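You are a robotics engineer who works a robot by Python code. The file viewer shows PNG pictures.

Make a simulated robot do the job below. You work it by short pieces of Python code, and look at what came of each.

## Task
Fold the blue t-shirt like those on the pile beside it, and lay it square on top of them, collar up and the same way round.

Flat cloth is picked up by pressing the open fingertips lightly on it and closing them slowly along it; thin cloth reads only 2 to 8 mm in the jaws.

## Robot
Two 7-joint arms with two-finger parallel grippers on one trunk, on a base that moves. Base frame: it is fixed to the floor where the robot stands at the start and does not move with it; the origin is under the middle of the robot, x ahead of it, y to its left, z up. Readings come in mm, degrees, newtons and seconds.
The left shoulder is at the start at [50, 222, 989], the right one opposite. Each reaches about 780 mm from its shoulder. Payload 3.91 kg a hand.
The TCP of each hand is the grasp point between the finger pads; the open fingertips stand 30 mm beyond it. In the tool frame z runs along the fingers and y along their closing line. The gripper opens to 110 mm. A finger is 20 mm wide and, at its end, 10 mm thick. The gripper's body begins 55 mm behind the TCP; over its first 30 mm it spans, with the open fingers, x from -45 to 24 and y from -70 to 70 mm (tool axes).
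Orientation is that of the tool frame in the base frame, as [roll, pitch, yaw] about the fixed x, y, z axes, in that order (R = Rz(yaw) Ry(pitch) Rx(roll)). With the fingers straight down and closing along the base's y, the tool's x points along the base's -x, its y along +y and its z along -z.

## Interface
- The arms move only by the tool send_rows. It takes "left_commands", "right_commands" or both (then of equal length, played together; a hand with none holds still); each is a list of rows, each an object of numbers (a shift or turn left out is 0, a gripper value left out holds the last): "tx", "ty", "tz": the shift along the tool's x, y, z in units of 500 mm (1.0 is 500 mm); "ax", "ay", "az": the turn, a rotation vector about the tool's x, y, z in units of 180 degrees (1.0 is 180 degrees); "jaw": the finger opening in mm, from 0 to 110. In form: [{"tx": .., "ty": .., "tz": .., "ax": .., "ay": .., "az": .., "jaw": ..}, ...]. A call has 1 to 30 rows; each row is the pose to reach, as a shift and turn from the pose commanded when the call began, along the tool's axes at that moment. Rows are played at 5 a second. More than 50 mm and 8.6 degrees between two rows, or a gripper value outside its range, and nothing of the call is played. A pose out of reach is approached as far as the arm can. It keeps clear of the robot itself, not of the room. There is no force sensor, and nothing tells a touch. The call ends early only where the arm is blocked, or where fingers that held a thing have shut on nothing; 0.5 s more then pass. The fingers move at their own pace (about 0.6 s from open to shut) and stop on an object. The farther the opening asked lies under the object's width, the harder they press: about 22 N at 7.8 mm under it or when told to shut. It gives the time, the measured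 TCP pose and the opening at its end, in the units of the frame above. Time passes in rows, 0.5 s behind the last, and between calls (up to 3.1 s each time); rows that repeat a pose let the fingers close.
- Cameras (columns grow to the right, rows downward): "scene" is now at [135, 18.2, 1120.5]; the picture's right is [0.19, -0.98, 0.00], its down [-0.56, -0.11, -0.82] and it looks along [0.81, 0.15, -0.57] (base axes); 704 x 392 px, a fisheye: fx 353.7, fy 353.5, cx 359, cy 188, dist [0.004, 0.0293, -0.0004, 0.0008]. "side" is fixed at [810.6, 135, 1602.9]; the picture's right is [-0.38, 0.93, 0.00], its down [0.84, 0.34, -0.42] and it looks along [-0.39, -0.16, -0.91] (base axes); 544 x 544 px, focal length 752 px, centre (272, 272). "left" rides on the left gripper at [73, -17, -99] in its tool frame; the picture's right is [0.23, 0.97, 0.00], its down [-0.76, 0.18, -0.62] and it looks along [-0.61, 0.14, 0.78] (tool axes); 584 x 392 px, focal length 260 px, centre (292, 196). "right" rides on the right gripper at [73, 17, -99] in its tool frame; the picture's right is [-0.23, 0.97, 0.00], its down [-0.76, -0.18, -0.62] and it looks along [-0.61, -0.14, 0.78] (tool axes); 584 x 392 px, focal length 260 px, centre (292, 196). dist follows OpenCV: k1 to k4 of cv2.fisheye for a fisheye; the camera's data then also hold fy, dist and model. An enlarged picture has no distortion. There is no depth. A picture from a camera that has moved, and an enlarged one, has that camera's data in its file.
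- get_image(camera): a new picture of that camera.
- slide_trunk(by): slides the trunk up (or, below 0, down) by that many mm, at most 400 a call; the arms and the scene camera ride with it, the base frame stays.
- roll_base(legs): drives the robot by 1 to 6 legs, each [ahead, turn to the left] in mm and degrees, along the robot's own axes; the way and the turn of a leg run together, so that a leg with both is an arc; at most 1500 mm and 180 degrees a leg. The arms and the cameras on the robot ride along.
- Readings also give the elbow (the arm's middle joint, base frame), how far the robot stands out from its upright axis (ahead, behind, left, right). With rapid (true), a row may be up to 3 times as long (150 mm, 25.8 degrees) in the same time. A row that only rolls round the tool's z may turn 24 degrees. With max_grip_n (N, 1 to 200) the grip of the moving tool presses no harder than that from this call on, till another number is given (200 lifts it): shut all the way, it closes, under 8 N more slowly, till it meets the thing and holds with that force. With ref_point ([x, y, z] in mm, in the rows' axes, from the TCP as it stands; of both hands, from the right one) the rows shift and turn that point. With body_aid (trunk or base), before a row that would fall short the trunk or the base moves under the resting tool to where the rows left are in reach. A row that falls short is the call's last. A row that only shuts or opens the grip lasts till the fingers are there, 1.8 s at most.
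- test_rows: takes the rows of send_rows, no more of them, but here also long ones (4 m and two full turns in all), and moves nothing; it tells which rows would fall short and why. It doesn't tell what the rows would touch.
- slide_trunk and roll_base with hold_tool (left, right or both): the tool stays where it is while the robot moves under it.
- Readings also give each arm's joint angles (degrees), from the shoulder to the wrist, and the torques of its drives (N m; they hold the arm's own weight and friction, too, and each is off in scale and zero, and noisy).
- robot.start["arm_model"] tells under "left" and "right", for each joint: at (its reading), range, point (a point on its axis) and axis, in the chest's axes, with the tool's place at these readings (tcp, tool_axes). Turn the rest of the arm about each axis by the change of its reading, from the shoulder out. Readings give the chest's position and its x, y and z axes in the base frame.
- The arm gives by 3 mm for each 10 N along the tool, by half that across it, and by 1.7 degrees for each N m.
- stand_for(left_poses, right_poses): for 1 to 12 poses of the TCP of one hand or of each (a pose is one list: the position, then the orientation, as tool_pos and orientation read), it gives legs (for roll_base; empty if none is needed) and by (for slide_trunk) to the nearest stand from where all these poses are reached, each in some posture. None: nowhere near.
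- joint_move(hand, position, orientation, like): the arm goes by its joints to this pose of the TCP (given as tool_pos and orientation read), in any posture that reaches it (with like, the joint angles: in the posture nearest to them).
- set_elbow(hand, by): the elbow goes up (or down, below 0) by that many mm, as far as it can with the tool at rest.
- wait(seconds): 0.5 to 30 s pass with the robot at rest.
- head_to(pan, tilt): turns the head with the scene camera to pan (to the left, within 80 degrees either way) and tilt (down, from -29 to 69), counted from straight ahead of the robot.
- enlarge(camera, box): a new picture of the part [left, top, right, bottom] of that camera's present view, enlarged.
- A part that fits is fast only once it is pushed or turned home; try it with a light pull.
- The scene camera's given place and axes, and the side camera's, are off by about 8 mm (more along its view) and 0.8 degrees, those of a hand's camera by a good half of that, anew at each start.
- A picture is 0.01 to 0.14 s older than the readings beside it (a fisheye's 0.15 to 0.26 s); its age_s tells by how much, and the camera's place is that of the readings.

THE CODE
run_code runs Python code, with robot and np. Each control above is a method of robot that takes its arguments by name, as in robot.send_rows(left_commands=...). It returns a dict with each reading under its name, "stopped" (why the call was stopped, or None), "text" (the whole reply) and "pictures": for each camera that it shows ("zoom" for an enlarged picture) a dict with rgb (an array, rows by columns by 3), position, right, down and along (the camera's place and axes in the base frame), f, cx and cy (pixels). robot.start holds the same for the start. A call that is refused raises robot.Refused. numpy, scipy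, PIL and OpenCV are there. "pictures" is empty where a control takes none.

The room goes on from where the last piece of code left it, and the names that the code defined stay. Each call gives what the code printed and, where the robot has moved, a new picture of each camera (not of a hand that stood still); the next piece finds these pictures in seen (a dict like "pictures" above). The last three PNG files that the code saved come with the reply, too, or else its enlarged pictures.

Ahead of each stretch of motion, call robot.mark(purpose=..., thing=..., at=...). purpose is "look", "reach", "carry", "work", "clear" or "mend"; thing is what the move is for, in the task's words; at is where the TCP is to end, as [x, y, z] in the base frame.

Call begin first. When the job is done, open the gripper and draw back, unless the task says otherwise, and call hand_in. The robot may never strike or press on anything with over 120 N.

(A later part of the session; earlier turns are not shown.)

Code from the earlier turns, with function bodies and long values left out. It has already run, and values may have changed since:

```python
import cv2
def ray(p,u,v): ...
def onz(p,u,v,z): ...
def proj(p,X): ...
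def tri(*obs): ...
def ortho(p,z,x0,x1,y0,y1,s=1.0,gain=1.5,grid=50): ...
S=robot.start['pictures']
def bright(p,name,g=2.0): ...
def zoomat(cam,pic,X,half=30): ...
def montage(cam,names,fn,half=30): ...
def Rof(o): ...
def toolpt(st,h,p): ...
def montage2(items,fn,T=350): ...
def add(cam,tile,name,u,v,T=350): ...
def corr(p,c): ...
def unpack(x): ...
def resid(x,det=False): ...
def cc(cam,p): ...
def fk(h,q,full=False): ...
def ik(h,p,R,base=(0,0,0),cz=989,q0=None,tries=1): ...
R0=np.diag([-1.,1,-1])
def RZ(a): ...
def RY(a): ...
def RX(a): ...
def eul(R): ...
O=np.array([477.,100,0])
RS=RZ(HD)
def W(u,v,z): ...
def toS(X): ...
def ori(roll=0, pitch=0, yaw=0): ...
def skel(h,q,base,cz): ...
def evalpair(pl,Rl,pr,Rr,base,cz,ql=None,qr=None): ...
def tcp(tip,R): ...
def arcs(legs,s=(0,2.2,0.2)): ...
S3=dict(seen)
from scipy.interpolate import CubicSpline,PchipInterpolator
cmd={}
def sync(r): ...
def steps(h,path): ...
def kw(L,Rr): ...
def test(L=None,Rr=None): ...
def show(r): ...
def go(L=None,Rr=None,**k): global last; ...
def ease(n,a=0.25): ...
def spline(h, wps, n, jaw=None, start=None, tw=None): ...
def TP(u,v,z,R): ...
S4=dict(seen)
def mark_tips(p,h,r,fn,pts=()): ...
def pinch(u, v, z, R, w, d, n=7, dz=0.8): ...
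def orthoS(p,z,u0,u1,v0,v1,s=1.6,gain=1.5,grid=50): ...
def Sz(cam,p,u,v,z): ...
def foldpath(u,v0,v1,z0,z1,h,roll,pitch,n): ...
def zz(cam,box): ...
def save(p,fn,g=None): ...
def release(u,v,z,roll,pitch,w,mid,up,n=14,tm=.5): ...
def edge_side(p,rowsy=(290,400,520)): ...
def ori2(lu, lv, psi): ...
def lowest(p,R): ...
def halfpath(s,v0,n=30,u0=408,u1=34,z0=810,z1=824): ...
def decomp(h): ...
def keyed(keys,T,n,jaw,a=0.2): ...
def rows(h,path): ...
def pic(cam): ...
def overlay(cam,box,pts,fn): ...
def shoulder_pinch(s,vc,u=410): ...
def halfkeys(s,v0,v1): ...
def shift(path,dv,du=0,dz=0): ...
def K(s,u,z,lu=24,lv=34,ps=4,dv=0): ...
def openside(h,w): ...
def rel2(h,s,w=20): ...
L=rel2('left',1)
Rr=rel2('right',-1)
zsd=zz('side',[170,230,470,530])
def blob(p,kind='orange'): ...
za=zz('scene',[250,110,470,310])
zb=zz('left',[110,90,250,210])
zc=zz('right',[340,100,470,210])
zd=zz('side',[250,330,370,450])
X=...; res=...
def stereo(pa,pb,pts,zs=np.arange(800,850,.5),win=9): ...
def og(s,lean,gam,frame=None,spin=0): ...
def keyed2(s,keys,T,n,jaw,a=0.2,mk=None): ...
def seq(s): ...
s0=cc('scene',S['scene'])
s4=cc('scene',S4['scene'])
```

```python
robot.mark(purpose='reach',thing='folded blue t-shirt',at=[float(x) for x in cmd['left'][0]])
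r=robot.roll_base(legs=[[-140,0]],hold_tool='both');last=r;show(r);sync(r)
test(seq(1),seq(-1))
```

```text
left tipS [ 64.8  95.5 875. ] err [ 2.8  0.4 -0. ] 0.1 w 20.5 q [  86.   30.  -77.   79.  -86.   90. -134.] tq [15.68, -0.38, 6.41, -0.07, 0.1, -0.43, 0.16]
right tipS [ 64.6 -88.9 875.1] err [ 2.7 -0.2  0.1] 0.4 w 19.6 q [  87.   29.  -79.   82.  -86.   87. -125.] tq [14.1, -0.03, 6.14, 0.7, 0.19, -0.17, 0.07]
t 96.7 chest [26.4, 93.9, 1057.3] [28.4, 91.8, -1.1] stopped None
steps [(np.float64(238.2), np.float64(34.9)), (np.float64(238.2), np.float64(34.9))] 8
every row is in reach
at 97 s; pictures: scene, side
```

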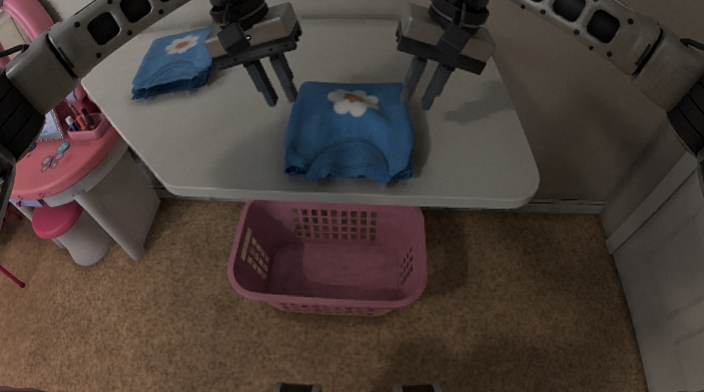

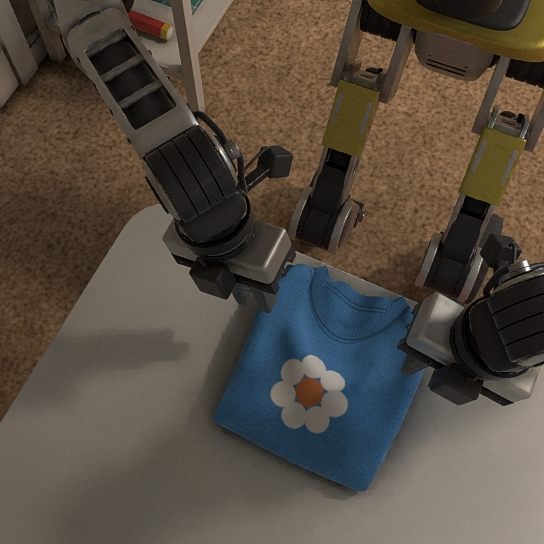

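```python
def dec2(h,s):
    k=decomp(h);return [k[0],k[1],k[2],abs(k[4]),k[5]*s]
PL=keyed2(1,[dec2('left',1),[106,42,856,34,0],[112,33,821,38,0]],[0,.6,1],10,0)
PR=keyed2(-1,[dec2('right',-1),[104,-26,856,34,0],[110,-15,821,38,0]],[0,.6,1],10,0)
test(PL,PR)
robot.mark(purpose='reach',thing='folded blue t-shirt, pat the middle',at=[float(x) for x in PL[-1][0]])
r=go(PL,PR)
save(zz('scene',[270,60,430,200]),'a.png')
```

```text
steps [(np.float64(15.2), np.float64(4.7)), (np.float64(16.6), np.float64(4.7))] 10
every row is in reach
left tipS [111.9  32.6 821. ] err [-0.1 -0.4  0.1] 0.3 w 0.0 q [  73.   23.  -69.   60.  -78.   75. -152.] tq [16.01, 0.35, 5.49, 1.98, 0.25, -0.53, 0.21]
right tipS [109.9 -15.1 821.4] err [-0.1 -0.1  0.4] 0.1 w 0.0 q [  73.   22.  -72.   66.  -80.   69. -142.] tq [15.08, 0.16, 5.33, 1.78, 0.38, -0.24, 0.07]
t 99.2 chest [26.0, 94.0, 1057.4] [28.3, 91.8, -1.1] stopped None
at 99 s; pictures: scene, right, left, side, a.png
```

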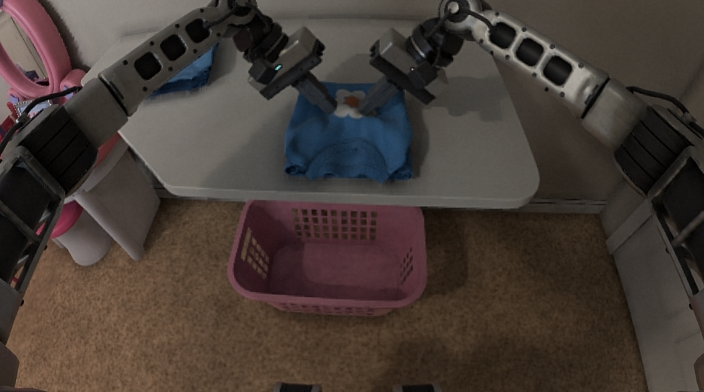

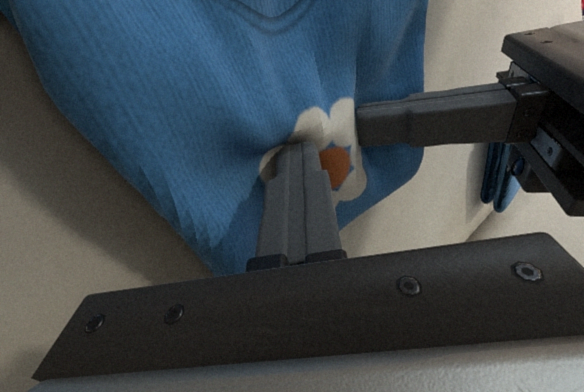

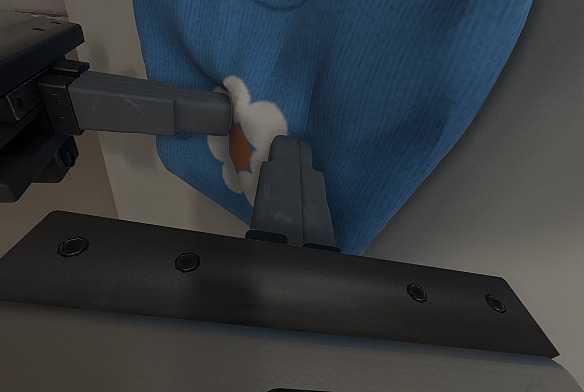

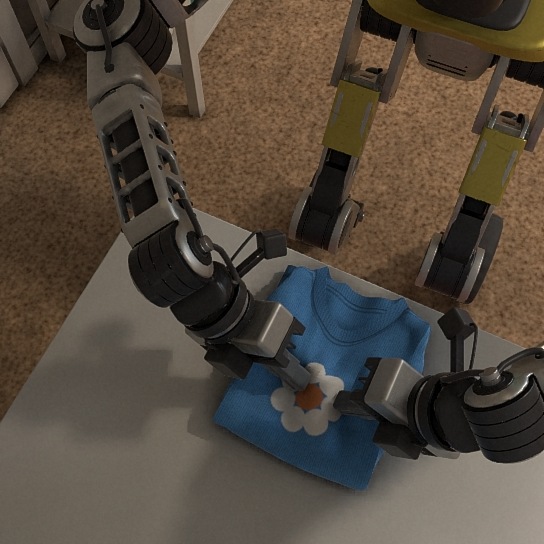

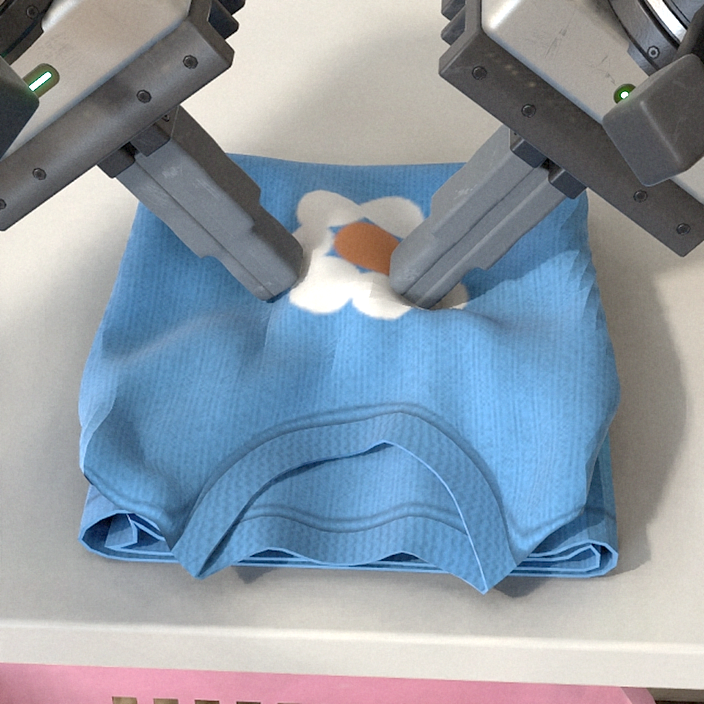

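```python
def line(h,du,dv,dz,n,jaw=None,start=None):
    p,R=start or cmd[h];return [(p+RS@np.array([du,dv,dz])*s,R,jaw) for s in ease(n,.25)]
def two(h):
    a=line(h,0,0,-4.5,2,0);return a+line(h,-25,0,0,4,0,a[-1][:2])
robot.mark(purpose='work',thing='folded blue t-shirt, slide its collar end over the table edge',at=[float(x) for x in cmd['left'][0]+RS@np.array([-76,0,-4.5])])
r=go(two('left'),two('right'))
za=zz('scene',[270,70,430,220]);save(za,'a.png')
orthoS(cc('scene',za),803,-100,220,-140,140,2.5,1.5,grid=20).save('b.png')
```

```text
left tipS [ 86.8  33.3 816.9] err [-0.2  0.2  0.5] 0.4 w 0.0 q [  71.   28.  -69.   70.  -79.   72. -147.] tq [14.43, 0.12, 5.11, 1.4, 0.27, -0.22, 0.16]
right tipS [ 84.9 -15.1 817.2] err [-0.1 -0.1  0.7] 0.1 w 0.0 q [  72.   26.  -72.   74.  -82.   66. -137.] tq [12.96, 0.24, 5.06, 1.38, 0.37, 0.06, -0.01]
t 100.9 chest [25.8, 94.0, 1057.4] [28.3, 91.8, -1.1] stopped None
at 101 s; pictures: scene, right, left, side, a.png, b.png
```

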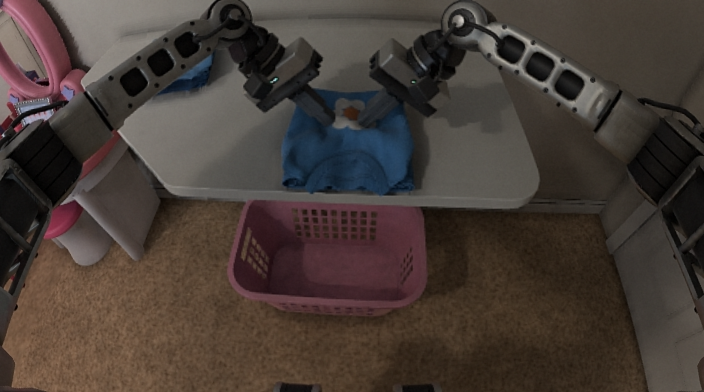

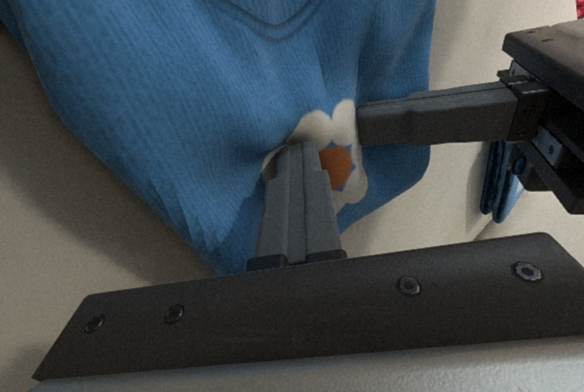

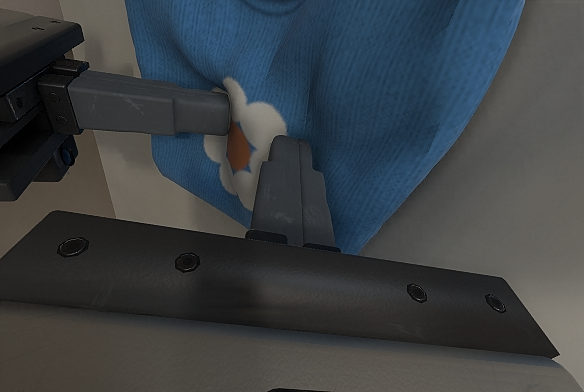

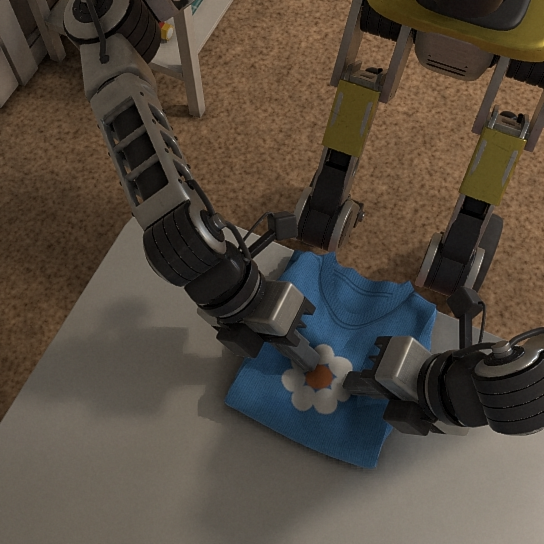

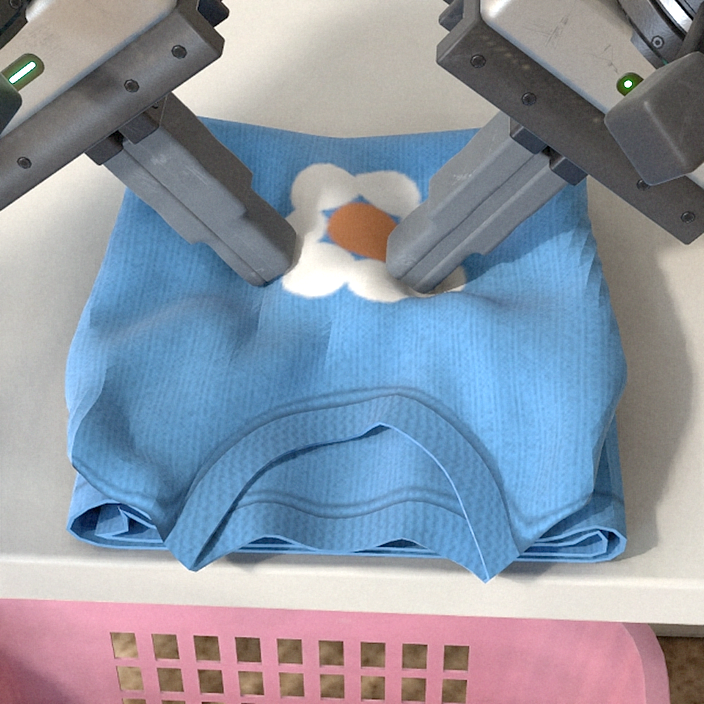

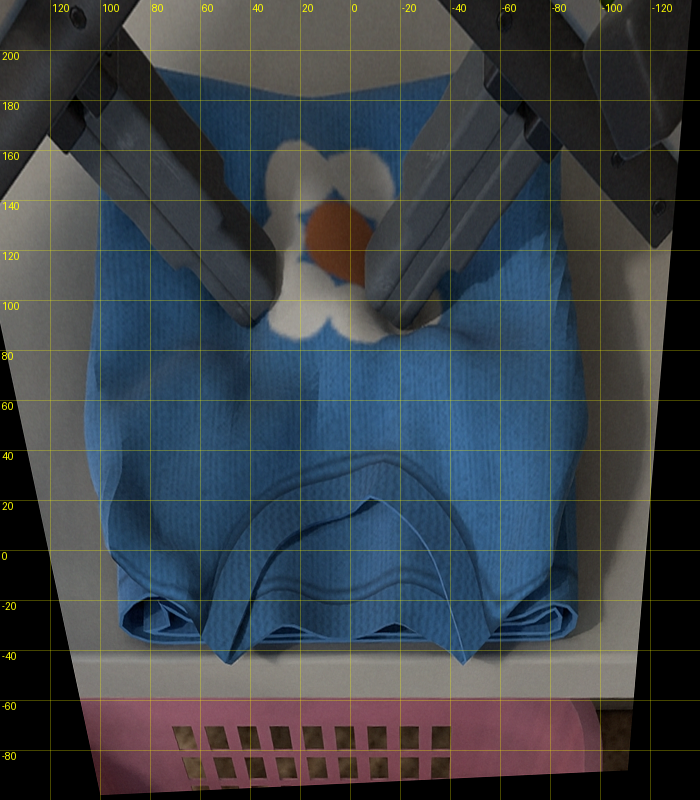

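```python
def handpts(w):
    pts=[[x,y,z] for x in(-24,24) for y in(-70,70) for z in(-55,-110)]+[[-47,y,z] for y in(-25,25) for z in(-55,-100)]+[[x,y,z] for x in(55,93) for y in(-37,37) for z in(-85,-125)]
    pts+=[[x,s*(w/2+t),z] for x in(-10,10) for s in(1,-1) for t,z in((0,30),(9,30),(14,0),(14,-55))]
    pts+=[[48*np.cos(a),48*np.sin(a),z] for a in np.arange(0,6.28,.5) for z in(-110,-150,-190,-230)]
    return np.array(pts,float)
def tabclear(path):
    out=[]
    for p,R,j in path:
        X=(p+handpts(j or 5)@R.T-O)@RS
        du=np.maximum(-42-X[:,0],0);dz=np.maximum(np.maximum(X[:,2]-800,775-X[:,2]),0)
        out.append(int(np.hypot(du,dz).min()))
    return out
def pregrip(h,s):
    a=line(h,-55,0,0,7,0);k=toS(a[-1][0]+30*a[-1][1][:,2]);vc=3
    b=keyed2(s,[[k[0],k[1],k[2],38,0],[k[0]-4,k[1]+s*14,852,41,2],[-25,vc+s*105,885,62,16],[-88,vc+s*128,850,84,27],[-94,vc+s*124,806,90,28]],[0,.14,.5,.84,1],19,64)
    b=[(p,R,0 if i<3 else 64) for i,(p,R,j) in enumerate(b)]
    return a,b
aL,bL=pregrip('left',1);aR,bR=pregrip('right',-1)
test(aL+bL,aR+bR);print(tabclear(bL),tabclear(bR))
```

```text
steps [(np.float64(18.8), np.float64(5.2)), (np.float64(20.8), np.float64(5.2))] 26
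every row is in reach
[13, 22, 34, 26, 34, 40, 45, 48, 49, 47, 43, 38, 37, 38, 40, 41, 42, 43, 43] [13, 22, 34, 26, 34, 40, 45, 48, 49, 47, 43, 38, 37, 38, 40, 41, 42, 43, 43]
at 103 s; pictures: scene, side
```

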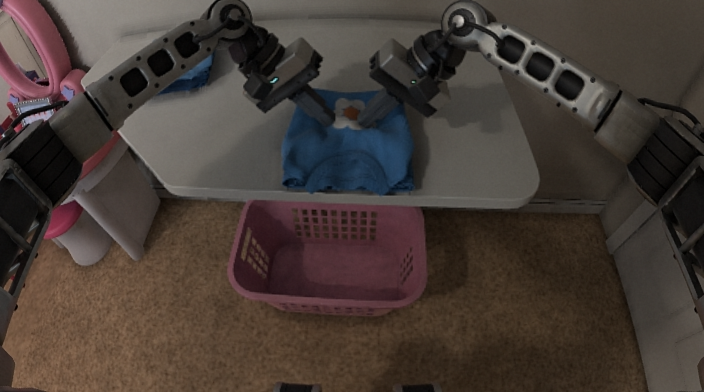

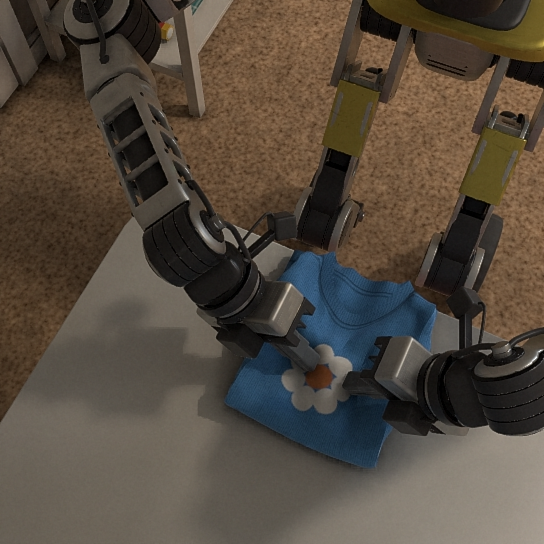

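```python
r=go(aL,aR)
za=zz('scene',[260,90,440,250]);save(za,'a.png')
zsd=zz('side',[190,170,490,470])
orthoS(cc('side',zsd),805,-140,160,-140,140,2.5,1.5,grid=20).save('b.png')
```

```text
left tipS [ 32.   33.3 816.8] err [-0.   0.3  0.4] 0.3 w 0.0 q [  68.   36.  -70.   89.  -81.   69. -138.] tq [12.88, 0.92, 5.4, 1.41, 0.2, -0.27, 0.14]
right tipS [ 29.8 -15.2 817.1] err [-0.2 -0.3  0.6] 0.1 w 0.0 q [  69.   33.  -74.   92.  -86.   63. -126.] tq [11.58, 0.89, 5.32, 1.48, 0.32, -0.08, 0.03]
t 104.4 chest [25.9, 94.0, 1057.4] [28.3, 91.8, -1.1] stopped None
at 105 s; pictures: scene, right, left, side, a.png, b.png
```

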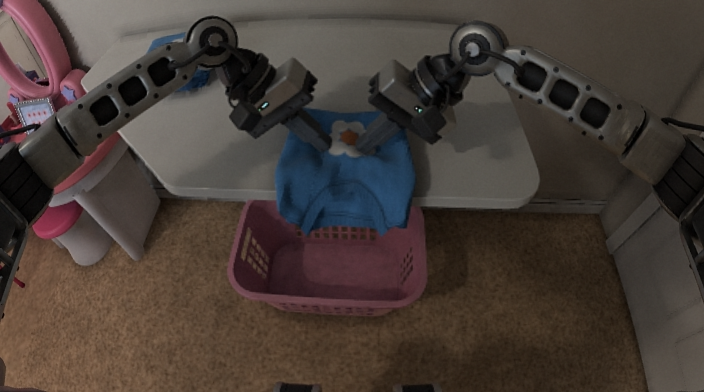

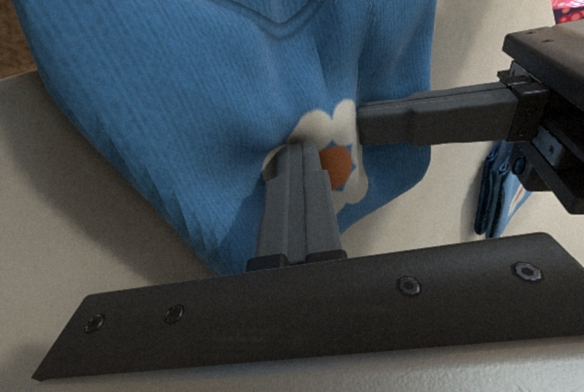

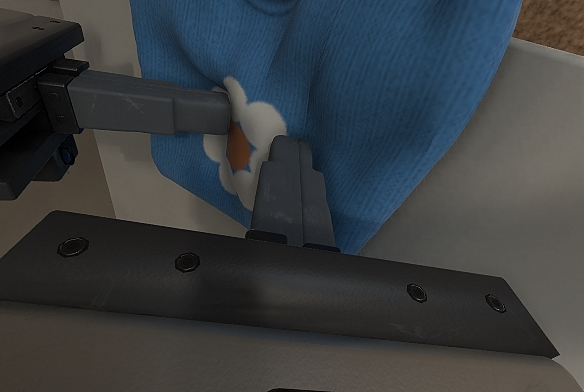

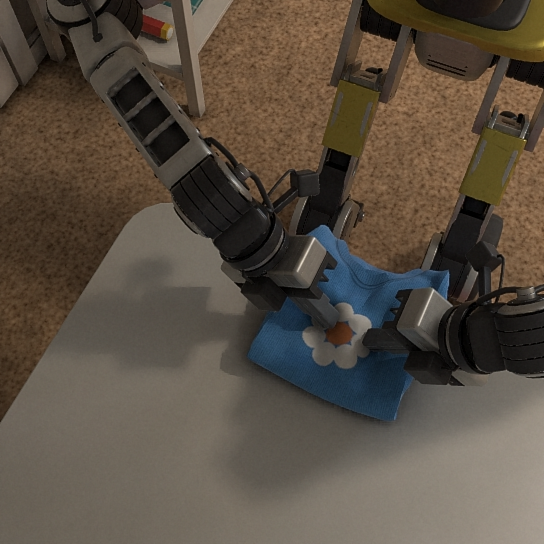

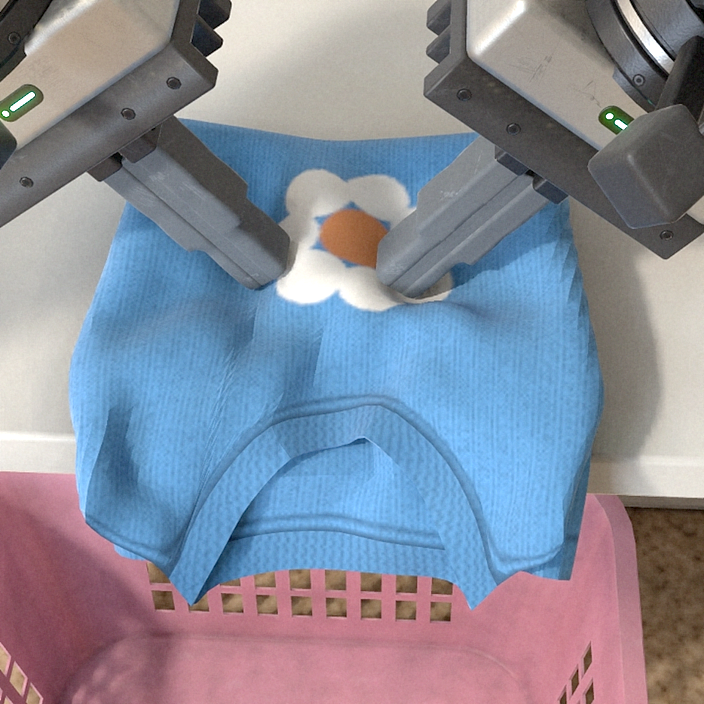

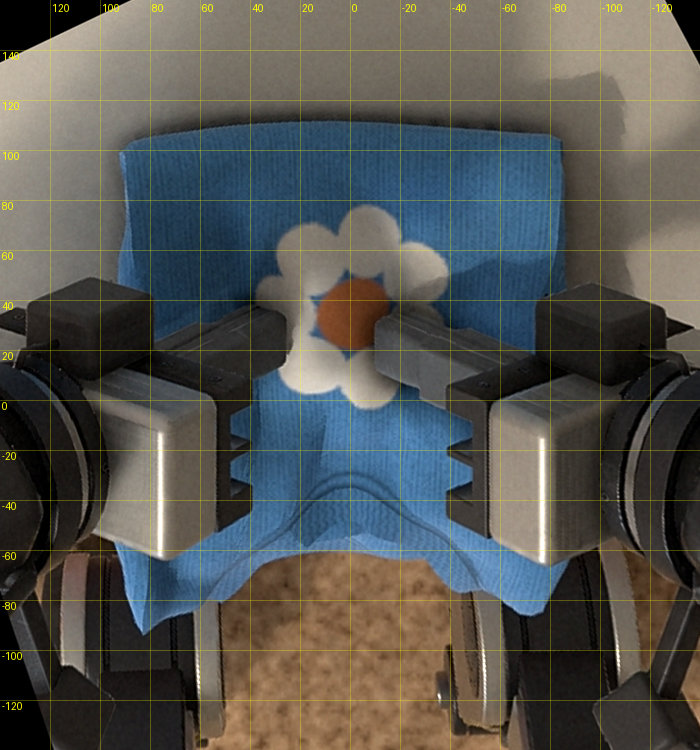

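```python
def keyed3(s,keys,T,n,jaw,a=0.2):
    f=PchipInterpolator(T,np.array(keys,float));out=[]
    for t in np.clip(ease(n,a),0,1):
        k=f(t);out.append(TP(k[0],k[1],k[2],og(s,k[3],k[4],spin=k[5]))+(jaw,))
    return out
def pregrip(h,s):
    k=toS(cmd[h][0]+30*cmd[h][1][:,2]);vc=3
    b=keyed3(s,[[k[0],k[1],k[2],38,0,0],[k[0]-2,k[1]+s*10,856,41,2,0],[-25,vc+s*105,885,62,16,3],[-88,vc+s*130,845,84,27,16],[-90,vc+s*128,790,90,28,25]],[0,.17,.5,.82,1],20,60)
    return [(p,R,0 if i<8 else 60) for i,(p,R,j) in enumerate(b)]
bL=pregrip('left',1);bR=pregrip('right',-1)
test(bL,bR);print(tabclear(bL))
if 'every row' in robot.test_rows(**kw(bL,bR))['text'] and min(tabclear(bL))>10:
    robot.mark(purpose='reach',thing='folded blue t-shirt, overhanging corners',at=[float(x) for x in bL[-1][0]])
    r=go(bL,bR)
    za=zz('scene',[250,90,450,270]);save(za,'a.png')
```

```text
steps [(np.float64(21.5), np.float64(6.6)), (np.float64(23.6), np.float64(6.6))] 20
left hand would fall short: row 16, 17, 18, 19, 20 (row 16: joint 7 at its end (1 is at the shoulder); short by 14.0 mm and 4.0 degrees; another posture of the arm reaches the last pose; with body_aid the robot looks for a place from which the rows are in reach)
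right hand would fall short: row 16, 17, 18, 19, 20 (row 16: joint 7 at its end (1 is at the shoulder); short by 15.0 mm and 5.0 degrees; another posture of the arm reaches the last pose; with body_aid the robot looks for a place from which the rows are in reach)
[12, 20, 31, 43, 52, 59, 65, 70, 50, 49, 46, 41, 36, 33, 31, 27, 26, 25, 26, 28]
at 106 s; pictures: scene, side
```

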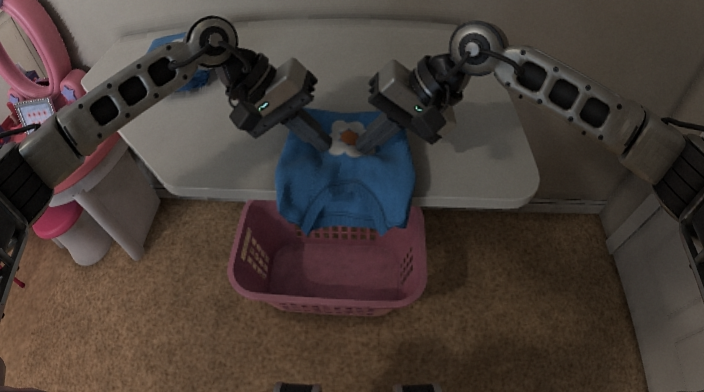

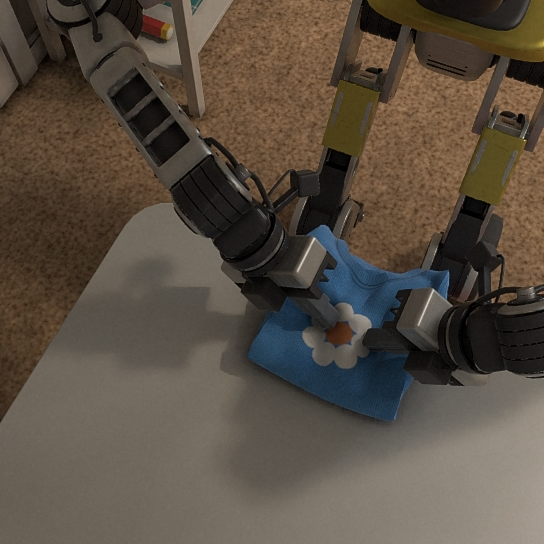

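```python
base=(25.9,94,-1.1)
for h,s in(('left',1),('right',-1)):
    q=np.array(last[h+'_joint angles'])
    for sp in(0,10,20,30,45):
        p,R=TP(-62,3+s*50,795,og(s,90,28,spin=sp));q,er=ik(h,p,R,base,1057.4,q);print(h,sp,q.round(),round(er,1),(fk(h,q,True)[2][3]).round())
zs1=zz('side',[290,210,470,330]);save(zs1,'a.png')
zs2=zz('scene',[265,160,425,250]);save(zs2,'b.png')
```

```text
left 0 [ -12.    7.    4.  112.  -87.   66. -169.] 0.0 [   8.  260. -293.]
left 10 [ -11.    5.    5.  115.  -90.   68. -169.] 40.0 [  15.  249. -295.]
left 20 [ -10.   10.    1.  118.  -90.   61. -169.] 79.7 [  20.  275. -292.]
left 30 [  -4.   35.  -24.  124.  -90.   25. -169.] 116.5 [  49.  387. -248.]
left 45 [  28.   50.  -75.   92. -160.  -54. -107.] 0.0 [ 153.  438. -179.]
right 0 [  39.   56.  -88.  115. -114.  -24. -110.] 0.0 [ 166. -458. -141.]
right 10 [  39.   54.  -90.  112. -121.  -30. -113.] 0.0 [ 169. -452. -148.]
right 20 [  38.   52.  -90.  108. -127.  -36. -117.] 0.0 [ 172. -446. -155.]
right 30 [  38.   50.  -91.  103. -132.  -43. -120.] 0.0 [ 176. -438. -162.]
right 45 [  38.   47.  -91.   96. -140.  -51. -126.] 0.0 [ 184. -425. -172.]
at 106 s; pictures: a.png, b.png
```

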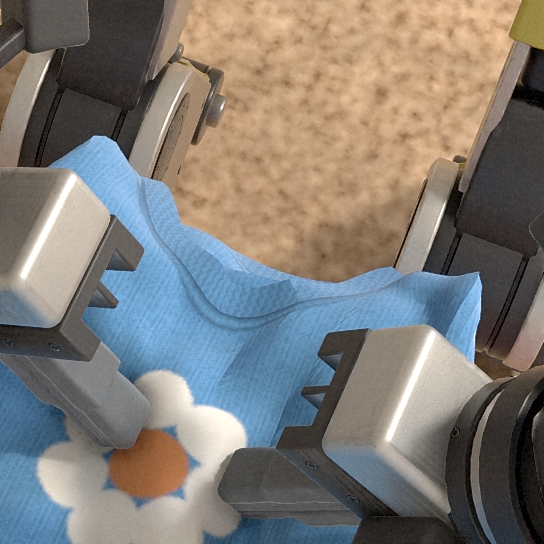

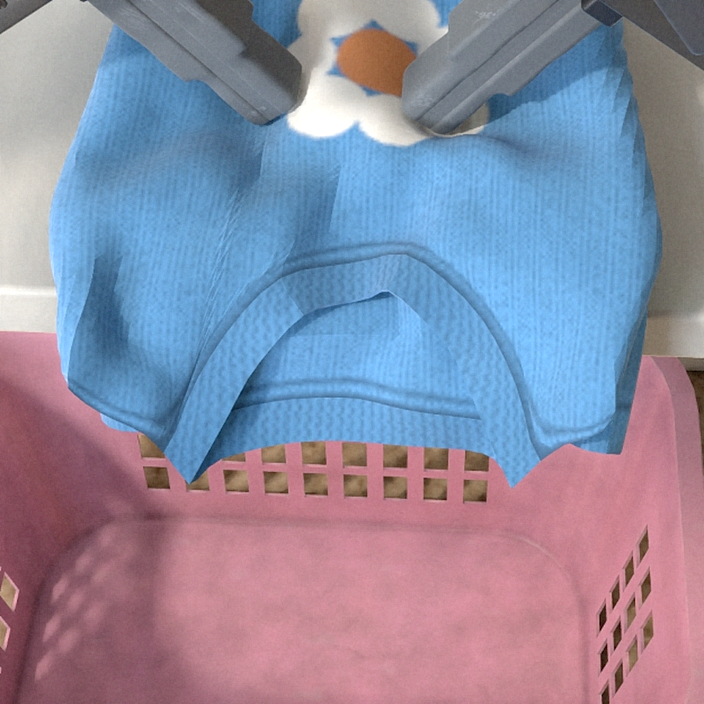

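```python
A,B=cc('scene',zs2),cc('side',zs1)
for nm,o in dict(shL=((A,67,383),(B,480,272)),shR=((A,606,436),(B,107,136)),neck=((A,388,291),(B,244,272)),colL=((A,191,484),(B,385,268)),colR=((A,516,488),(B,165,183))).items():
    X,res=tri(*o);print(nm,toS(X).round(1),res)
for nm,(u,v) in dict(hemR=(622,453),hemL=(103,421)).items():
    print(nm,[(toS(onz(A,u,v,z)).round(),int(np.hypot(toS(onz(A,u,v,z))[0]+42,z-800))) for z in(795,785,775,765,755)])
print('table edge top',Sz('scene',zs2,20,287,800),Sz('scene',zs2,690,318,800),'bottom',[Sz('scene',zs2,20,331,z) for z in(785,780,775)])
```

```text
shL [-87.2  83.1 817.7] [0.1 0.1]
shR [-88.1 -73.  802.1] [0.7 0.7]
neck [-48.7  -3.  816.1] [4.5 4.5]
colL [-94.7  50.  776. ] [0.8 0.8]
colR [-91.8 -47.4 776.1] [1.3 1.3]
hemR [(array([-89., -79., 795.]), 47), (array([-83., -80., 785.]), 43), (array([-77., -82., 775.]), 42), (array([-71., -83., 765.]), 45), (array([-65., -84., 755.]), 50)]
hemL [(array([-85.,  77., 795.]), 43), (array([-79.,  79., 785.]), 39), (array([-73.,  82., 775.]), 39), (array([-67.,  85., 765.]), 42), (array([-60.,  87., 755.]), 48)]
table edge top [-39.8 110.2 800. ] [ -42.1 -101.5  800. ] bottom [array([-46.3, 112. , 785. ]), array([-42.7, 113.8, 780. ]), array([-39.2, 115.5, 775. ])]
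at 106 s; pictures: none, as the robot has not moved
```

```python
PH=10.3;RP=RZ(PH);OP=np.array([700.5,463.5,0])
def WP(u,v,z):return OP+RP@np.array([u,v,z],float)
def toP(X):return RP.T@(np.array(X,float)-OP)
for n,X in dict(farL=(880,582,0),farR=(911,413,0),hemL=(686,549,0),hemR=(716,378,0),cL=(674.3,503.2,0),cR=(692.7,406.5,0)).items():print(n,toP(X).round(1))
def PP(s,u,v,z,lean,gam,spin=0):
    R=og(s,lean,gam,RP,spin);return (tcp(WP(u,v,z),R),R)
def pregrip(h,s):
    k=toS(cmd[h][0]+30*cmd[h][1][:,2]);vc=2
    b=keyed3(s,[[k[0],k[1],k[2],38,0,0],[k[0]-2,k[1]+s*10,856,41,3,0],[-25,vc+s*105,890,62,20,0],[-88,vc+s*128,850,85,36,0],[-92,vc+s*123,801,90,38,0]],[0,.16,.5,.84,1],20,90)
    return [(p,R,0 if i<8 else 90) for i,(p,R,j) in enumerate(b)]
bL=pregrip('left',1);bR=pregrip('right',-1)
def ext(s):return [TP(-40,2+s*56,801,og(s,90,38))+(90,),TP(-64,2+s*56,805,og(s,90,38))+(0,),TP(20,2+s*56,1040,og(s,80,38))+(0,)]
test(bL+ext(1),bR+ext(-1));print(tabclear(bL+ext(1)))
for h,s in(('left',1),('right',-1)):
  for q in([0,10,0,110,-87,66,-160],[39,56,-88,115,-114,-24,-110]):
    out=[]
    q,er=ik(h,*ext(s)[1][:2],base,1057.4,q);out.append((q.round(),round(er)))
    for pose in(PP(s,130,56*s,1000,75,38),PP(s,28,56*s,850,65,38)):
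        q,er=ik(h,*pose,(150,364,10.3),1057.4,q);out.append((q.round(),round(er)))
    print(h,out)
```

```text
farL [197.8  84.5   0. ]
farR [198.1 -87.3   0. ]
hemL [ 1.  86.7  0. ]
hemR [ -0.  -86.9   0. ]
cL [-18.7  43.7   0. ]
cR [-17.9 -54.7   0. ]
steps [(np.float64(254.6), np.float64(10.0)), (np.float64(254.6), np.float64(10.0))] 23
every row is in reach
[13, 20, 32, 45, 54, 62, 69, 75, 42, 42, 38, 33, 31, 34, 38, 40, 41, 42, 44, 46, 13, 14, 185]
left [(array([ -19.,    4.,    4.,  119.,  -92.,   56., -167.]), 0), (array([  57.,    5.,   -8.,   68., -119.,   65., -131.]), 0), (array([  30.,   10.,  -11.,   94., -126.,   67., -125.]), 0)]
left [(array([  37.,   64.,  -86.,  119., -110.,  -27., -113.]), 0), (array([  76.,   31.,  -64.,   68.,  -73.,   34., -126.]), 0), (array([  60.,   43.,  -70.,   94., -101.,   26., -102.]), 0)]
right [(array([ -22.,   -1.,   -3.,  122., -101.,   49., -167.]), 0), (array([  57.,    5.,   -7.,   68., -119.,   66., -131.]), 0), (array([  30.,    9.,  -11.,   94., -126.,   67., -126.]), 0)]
right [(array([  34.,   56.,  -86.,  122.,  -86.,  -29., -141.]), 0), (array([  80.,   32.,  -72.,   68.,  -64.,   30., -130.]), 0), (array([  67.,   44.,  -80.,   94.,  -98.,   20., -100.]), 0)]
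at 106 s; pictures: scene, side
```

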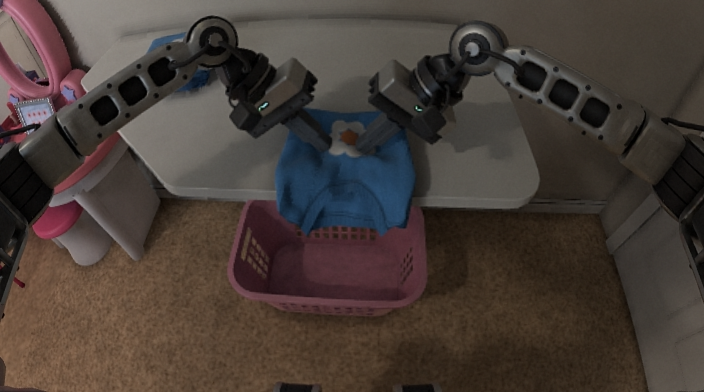

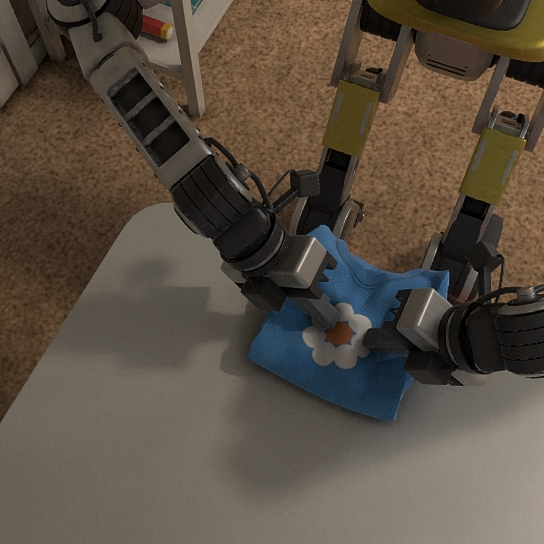

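```python
test(bL,bR)
robot.mark(purpose='reach',thing='folded blue t-shirt, overhanging corners',at=[float(x) for x in bL[-1][0]])
r=go(bL,bR)
za=zz('scene',[250,90,450,270]);save(za,'a.png')
```

```text
steps [(np.float64(20.9), np.float64(5.7)), (np.float64(23.3), np.float64(5.7))] 20
every row is in reach
left tipS [-92.3 124.8 801.2] err [-0.3 -0.2  0.1] 0.3 w 89.9 q [ -24.   14.   12.  119.  -76.   58. -173.] tq [4.01, 2.24, 1.77, 5.19, 0.68, -0.43, 0.14]
right tipS [ -92.2 -120.8  800.6] err [-0.2  0.2 -0.3] 0.1 w 89.7 q [ -13.   60.  -37.  125. -141.  -17.  -94.] tq [3.65, 4.91, 3.37, 4.42, -0.04, -1.0, 0.09]
t 110.2 chest [26.1, 93.9, 1057.9] [28.3, 91.8, -1.1] stopped None
at 110 s; pictures: scene, right, left, side, a.png
```

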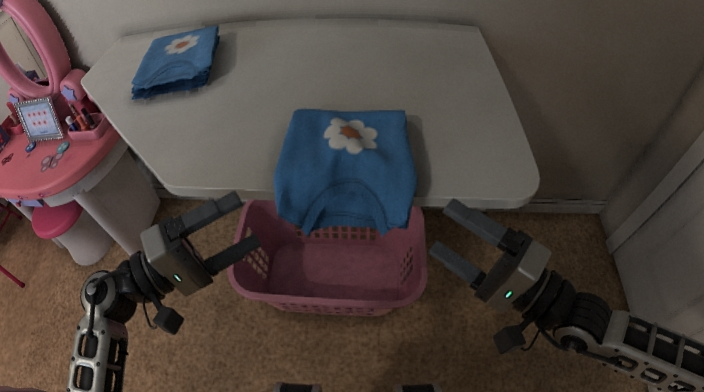

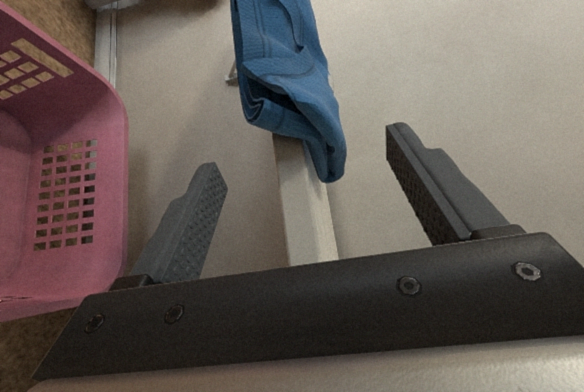

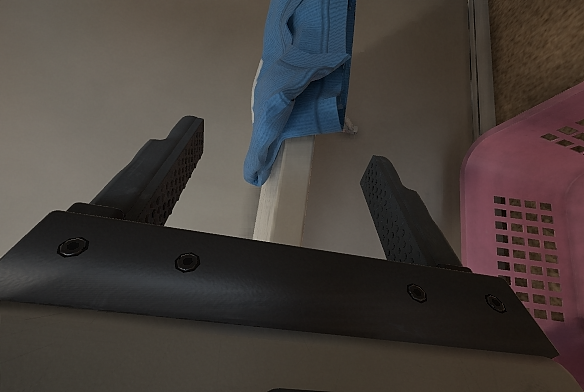

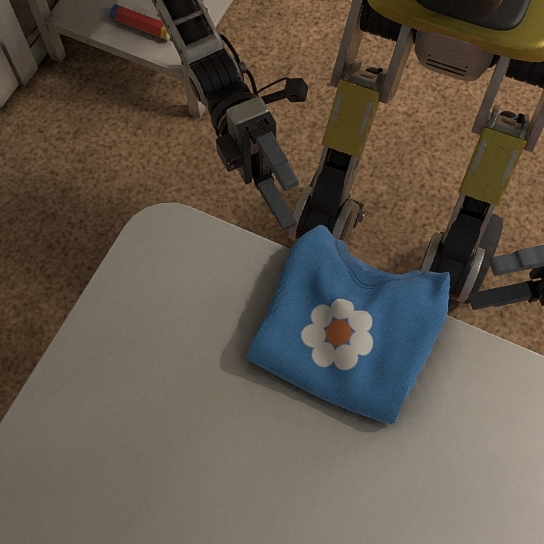

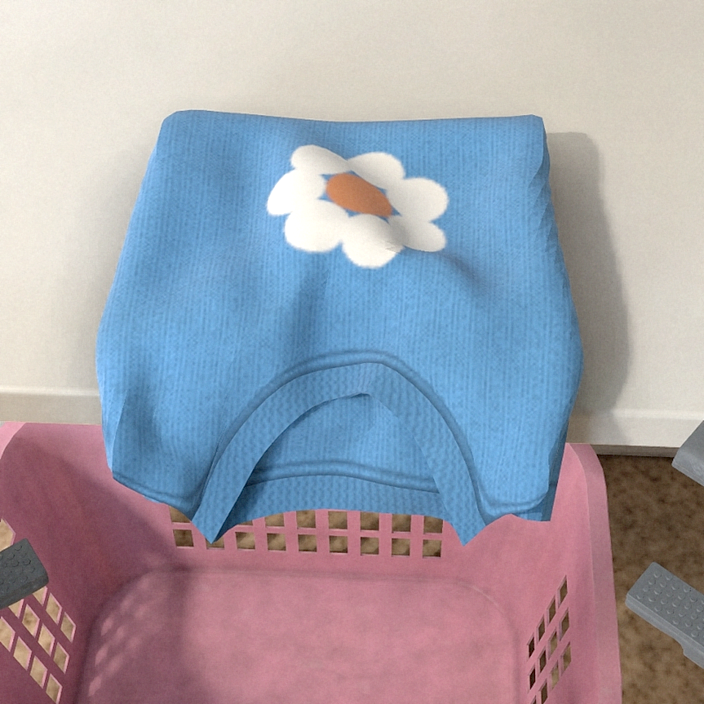

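```python
zl=zz('left',[220,0,400,200]);save(zl,'a.png');zr=zz('right',[190,0,370,200]);save(zr,'b.png')
A=cc('scene',za);Lf=cc('left',seen['left']);Rf=cc('right',seen['right'])
for nm,o in dict(hemL=((A,142,493),(Lf,343,131)),hemR=((A,551,520),(Rf,246,120))).items():
    X,res=tri(*o);print(nm,toS(X).round(1),res)
```

```text
hemL [-62.9  86.3 761.8] [0.8 0.8]
hemR [-75.8 -82.3 769.7] [2.6 2.6]
at 110 s; pictures: a.png, b.png
```

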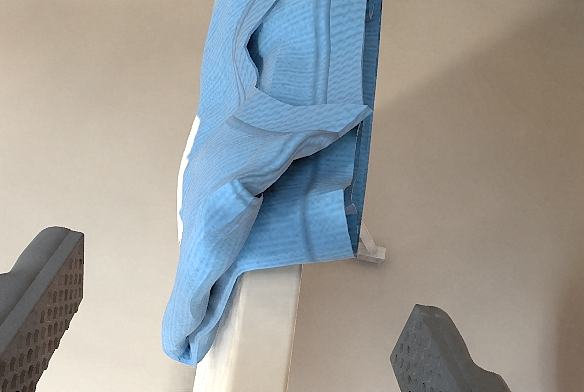

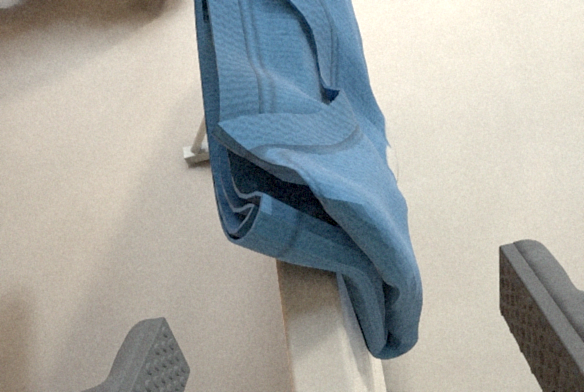

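```python
def ins(h,s):
    v=2+s*56 if s>0 else -53
    return spline(h,[TP(-36,v,801,og(s,90,38))],7,102)
L=ins('left',1);Rr=ins('right',-1);test(L,Rr);print(tabclear(L))
def clamp(s):
    v=2+s*56 if s>0 else -53
    zp=[756,762,768,774,780,786,792,797];uu=[-36.5,-41,-48,-53.5,-57.5,-60,-61.5,-62];zc=np.linspace(801.5,805.5,8)
    P_=[TP(u,v,c,og(s,90,38))+(2*(c-z),) for z,u,c in zip(zp,uu,zc)]
    return P_+[TP(-62,v,806,og(s,90,38))+(0,)]*3
test(L+clamp(1),Rr+clamp(-1))
robot.mark(purpose='reach',thing='folded blue t-shirt, overhanging corners',at=[float(x) for x in clamp(1)[-1][0]])
r=go(L,Rr)
save(zz('scene',[220,130,480,300]),'a.png')
```

```text
steps [(np.float64(15.8), np.float64(0.0)), (np.float64(16.0), np.float64(0.0))] 7
every row is in reach
[45, 38, 31, 26, 22, 12, 9]
steps [(np.float64(15.8), np.float64(0.0)), (np.float64(16.0), np.float64(0.0))] 18
every row is in reach
left tipS [-36.6  57.8 801. ] err [-0.5 -0.1 -0.1] 0.2 w 101.9 q [ -13.   10.   -1.  114.  -89.   50. -167.] tq [5.3, 0.82, 1.41, 5.87, 0.6, -0.51, 0.15]
right tipS [-36.1 -52.6 801.3] err [-0.1  0.5  0.4] 0.1 w 101.8 q [   3.   44.  -43.  118. -142.   -3.  -95.] tq [5.43, 2.7, 3.5, 4.81, 0.05, -0.87, 0.03]
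t 112.1 chest [26.1, 93.9, 1057.8] [28.3, 91.8, -1.1] stopped None
at 112 s; pictures: scene, right, left, side, a.png
```

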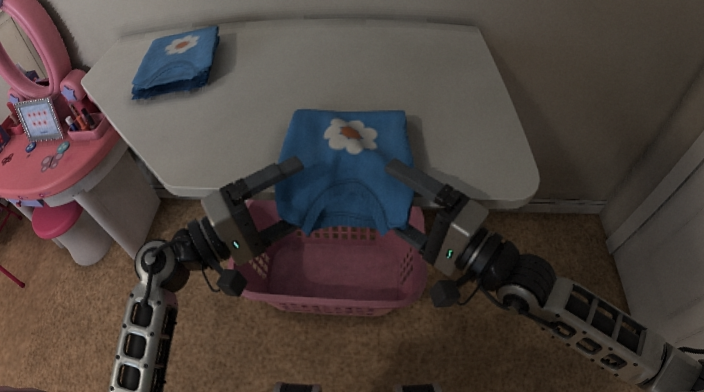

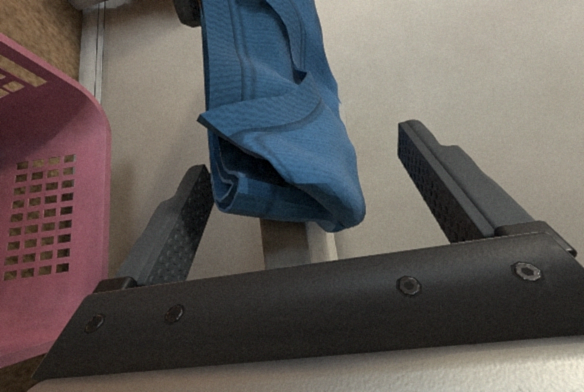

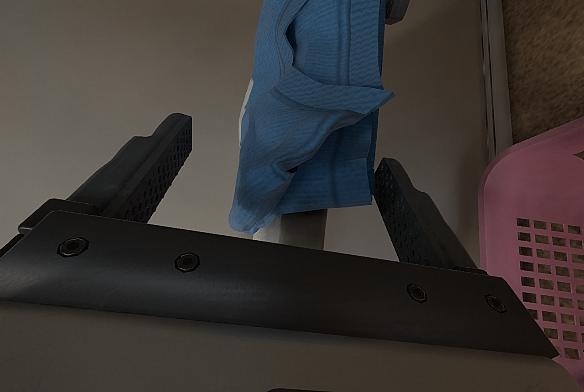

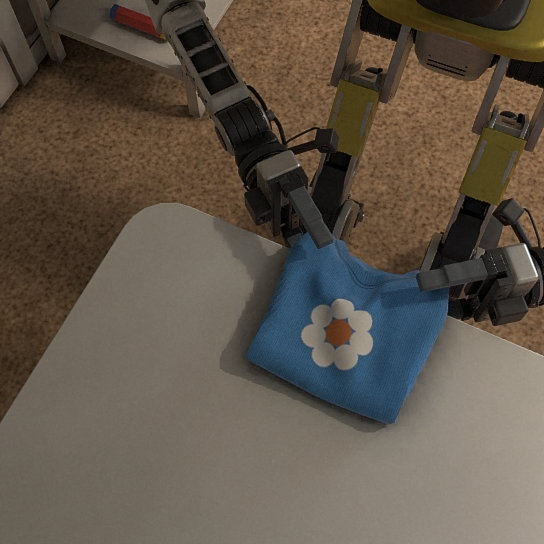

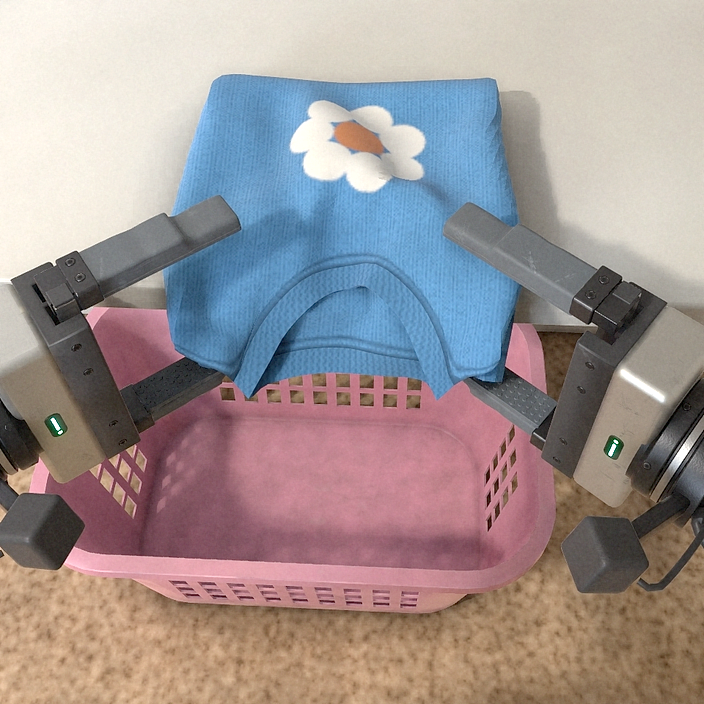

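```python
r=go(clamp(1),clamp(-1))
za=zz('scene',[240,100,460,290]);save(za,'a.png')
save(zz('left',[200,20,420,230]),'b.png');save(zz('right',[180,20,400,230]),'c.png')
```

```text
left tipS [-62.1  58.3 805.8] err [-0.1  0.3 -0.2] 0.2 w 9.0 q [ -18.   11.   -1.  119.  -89.   49. -167.] tq [4.59, 0.43, 1.3, 5.57, 0.56, -0.52, 0.18]
right tipS [-61.7 -52.8 805.5] err [ 0.2  0.2 -0.4] 0.2 w 8.2 q [  -4.   43.  -40.  122. -144.   -2.  -98.] tq [4.0, 3.02, 3.16, 5.19, 0.04, -0.89, 0.06]
t 120.0 chest [26.1, 94.0, 1057.8] [28.3, 91.8, -1.1] stopped None
at 120 s; pictures: scene, right, left, side, a.png, b.png, c.png
```

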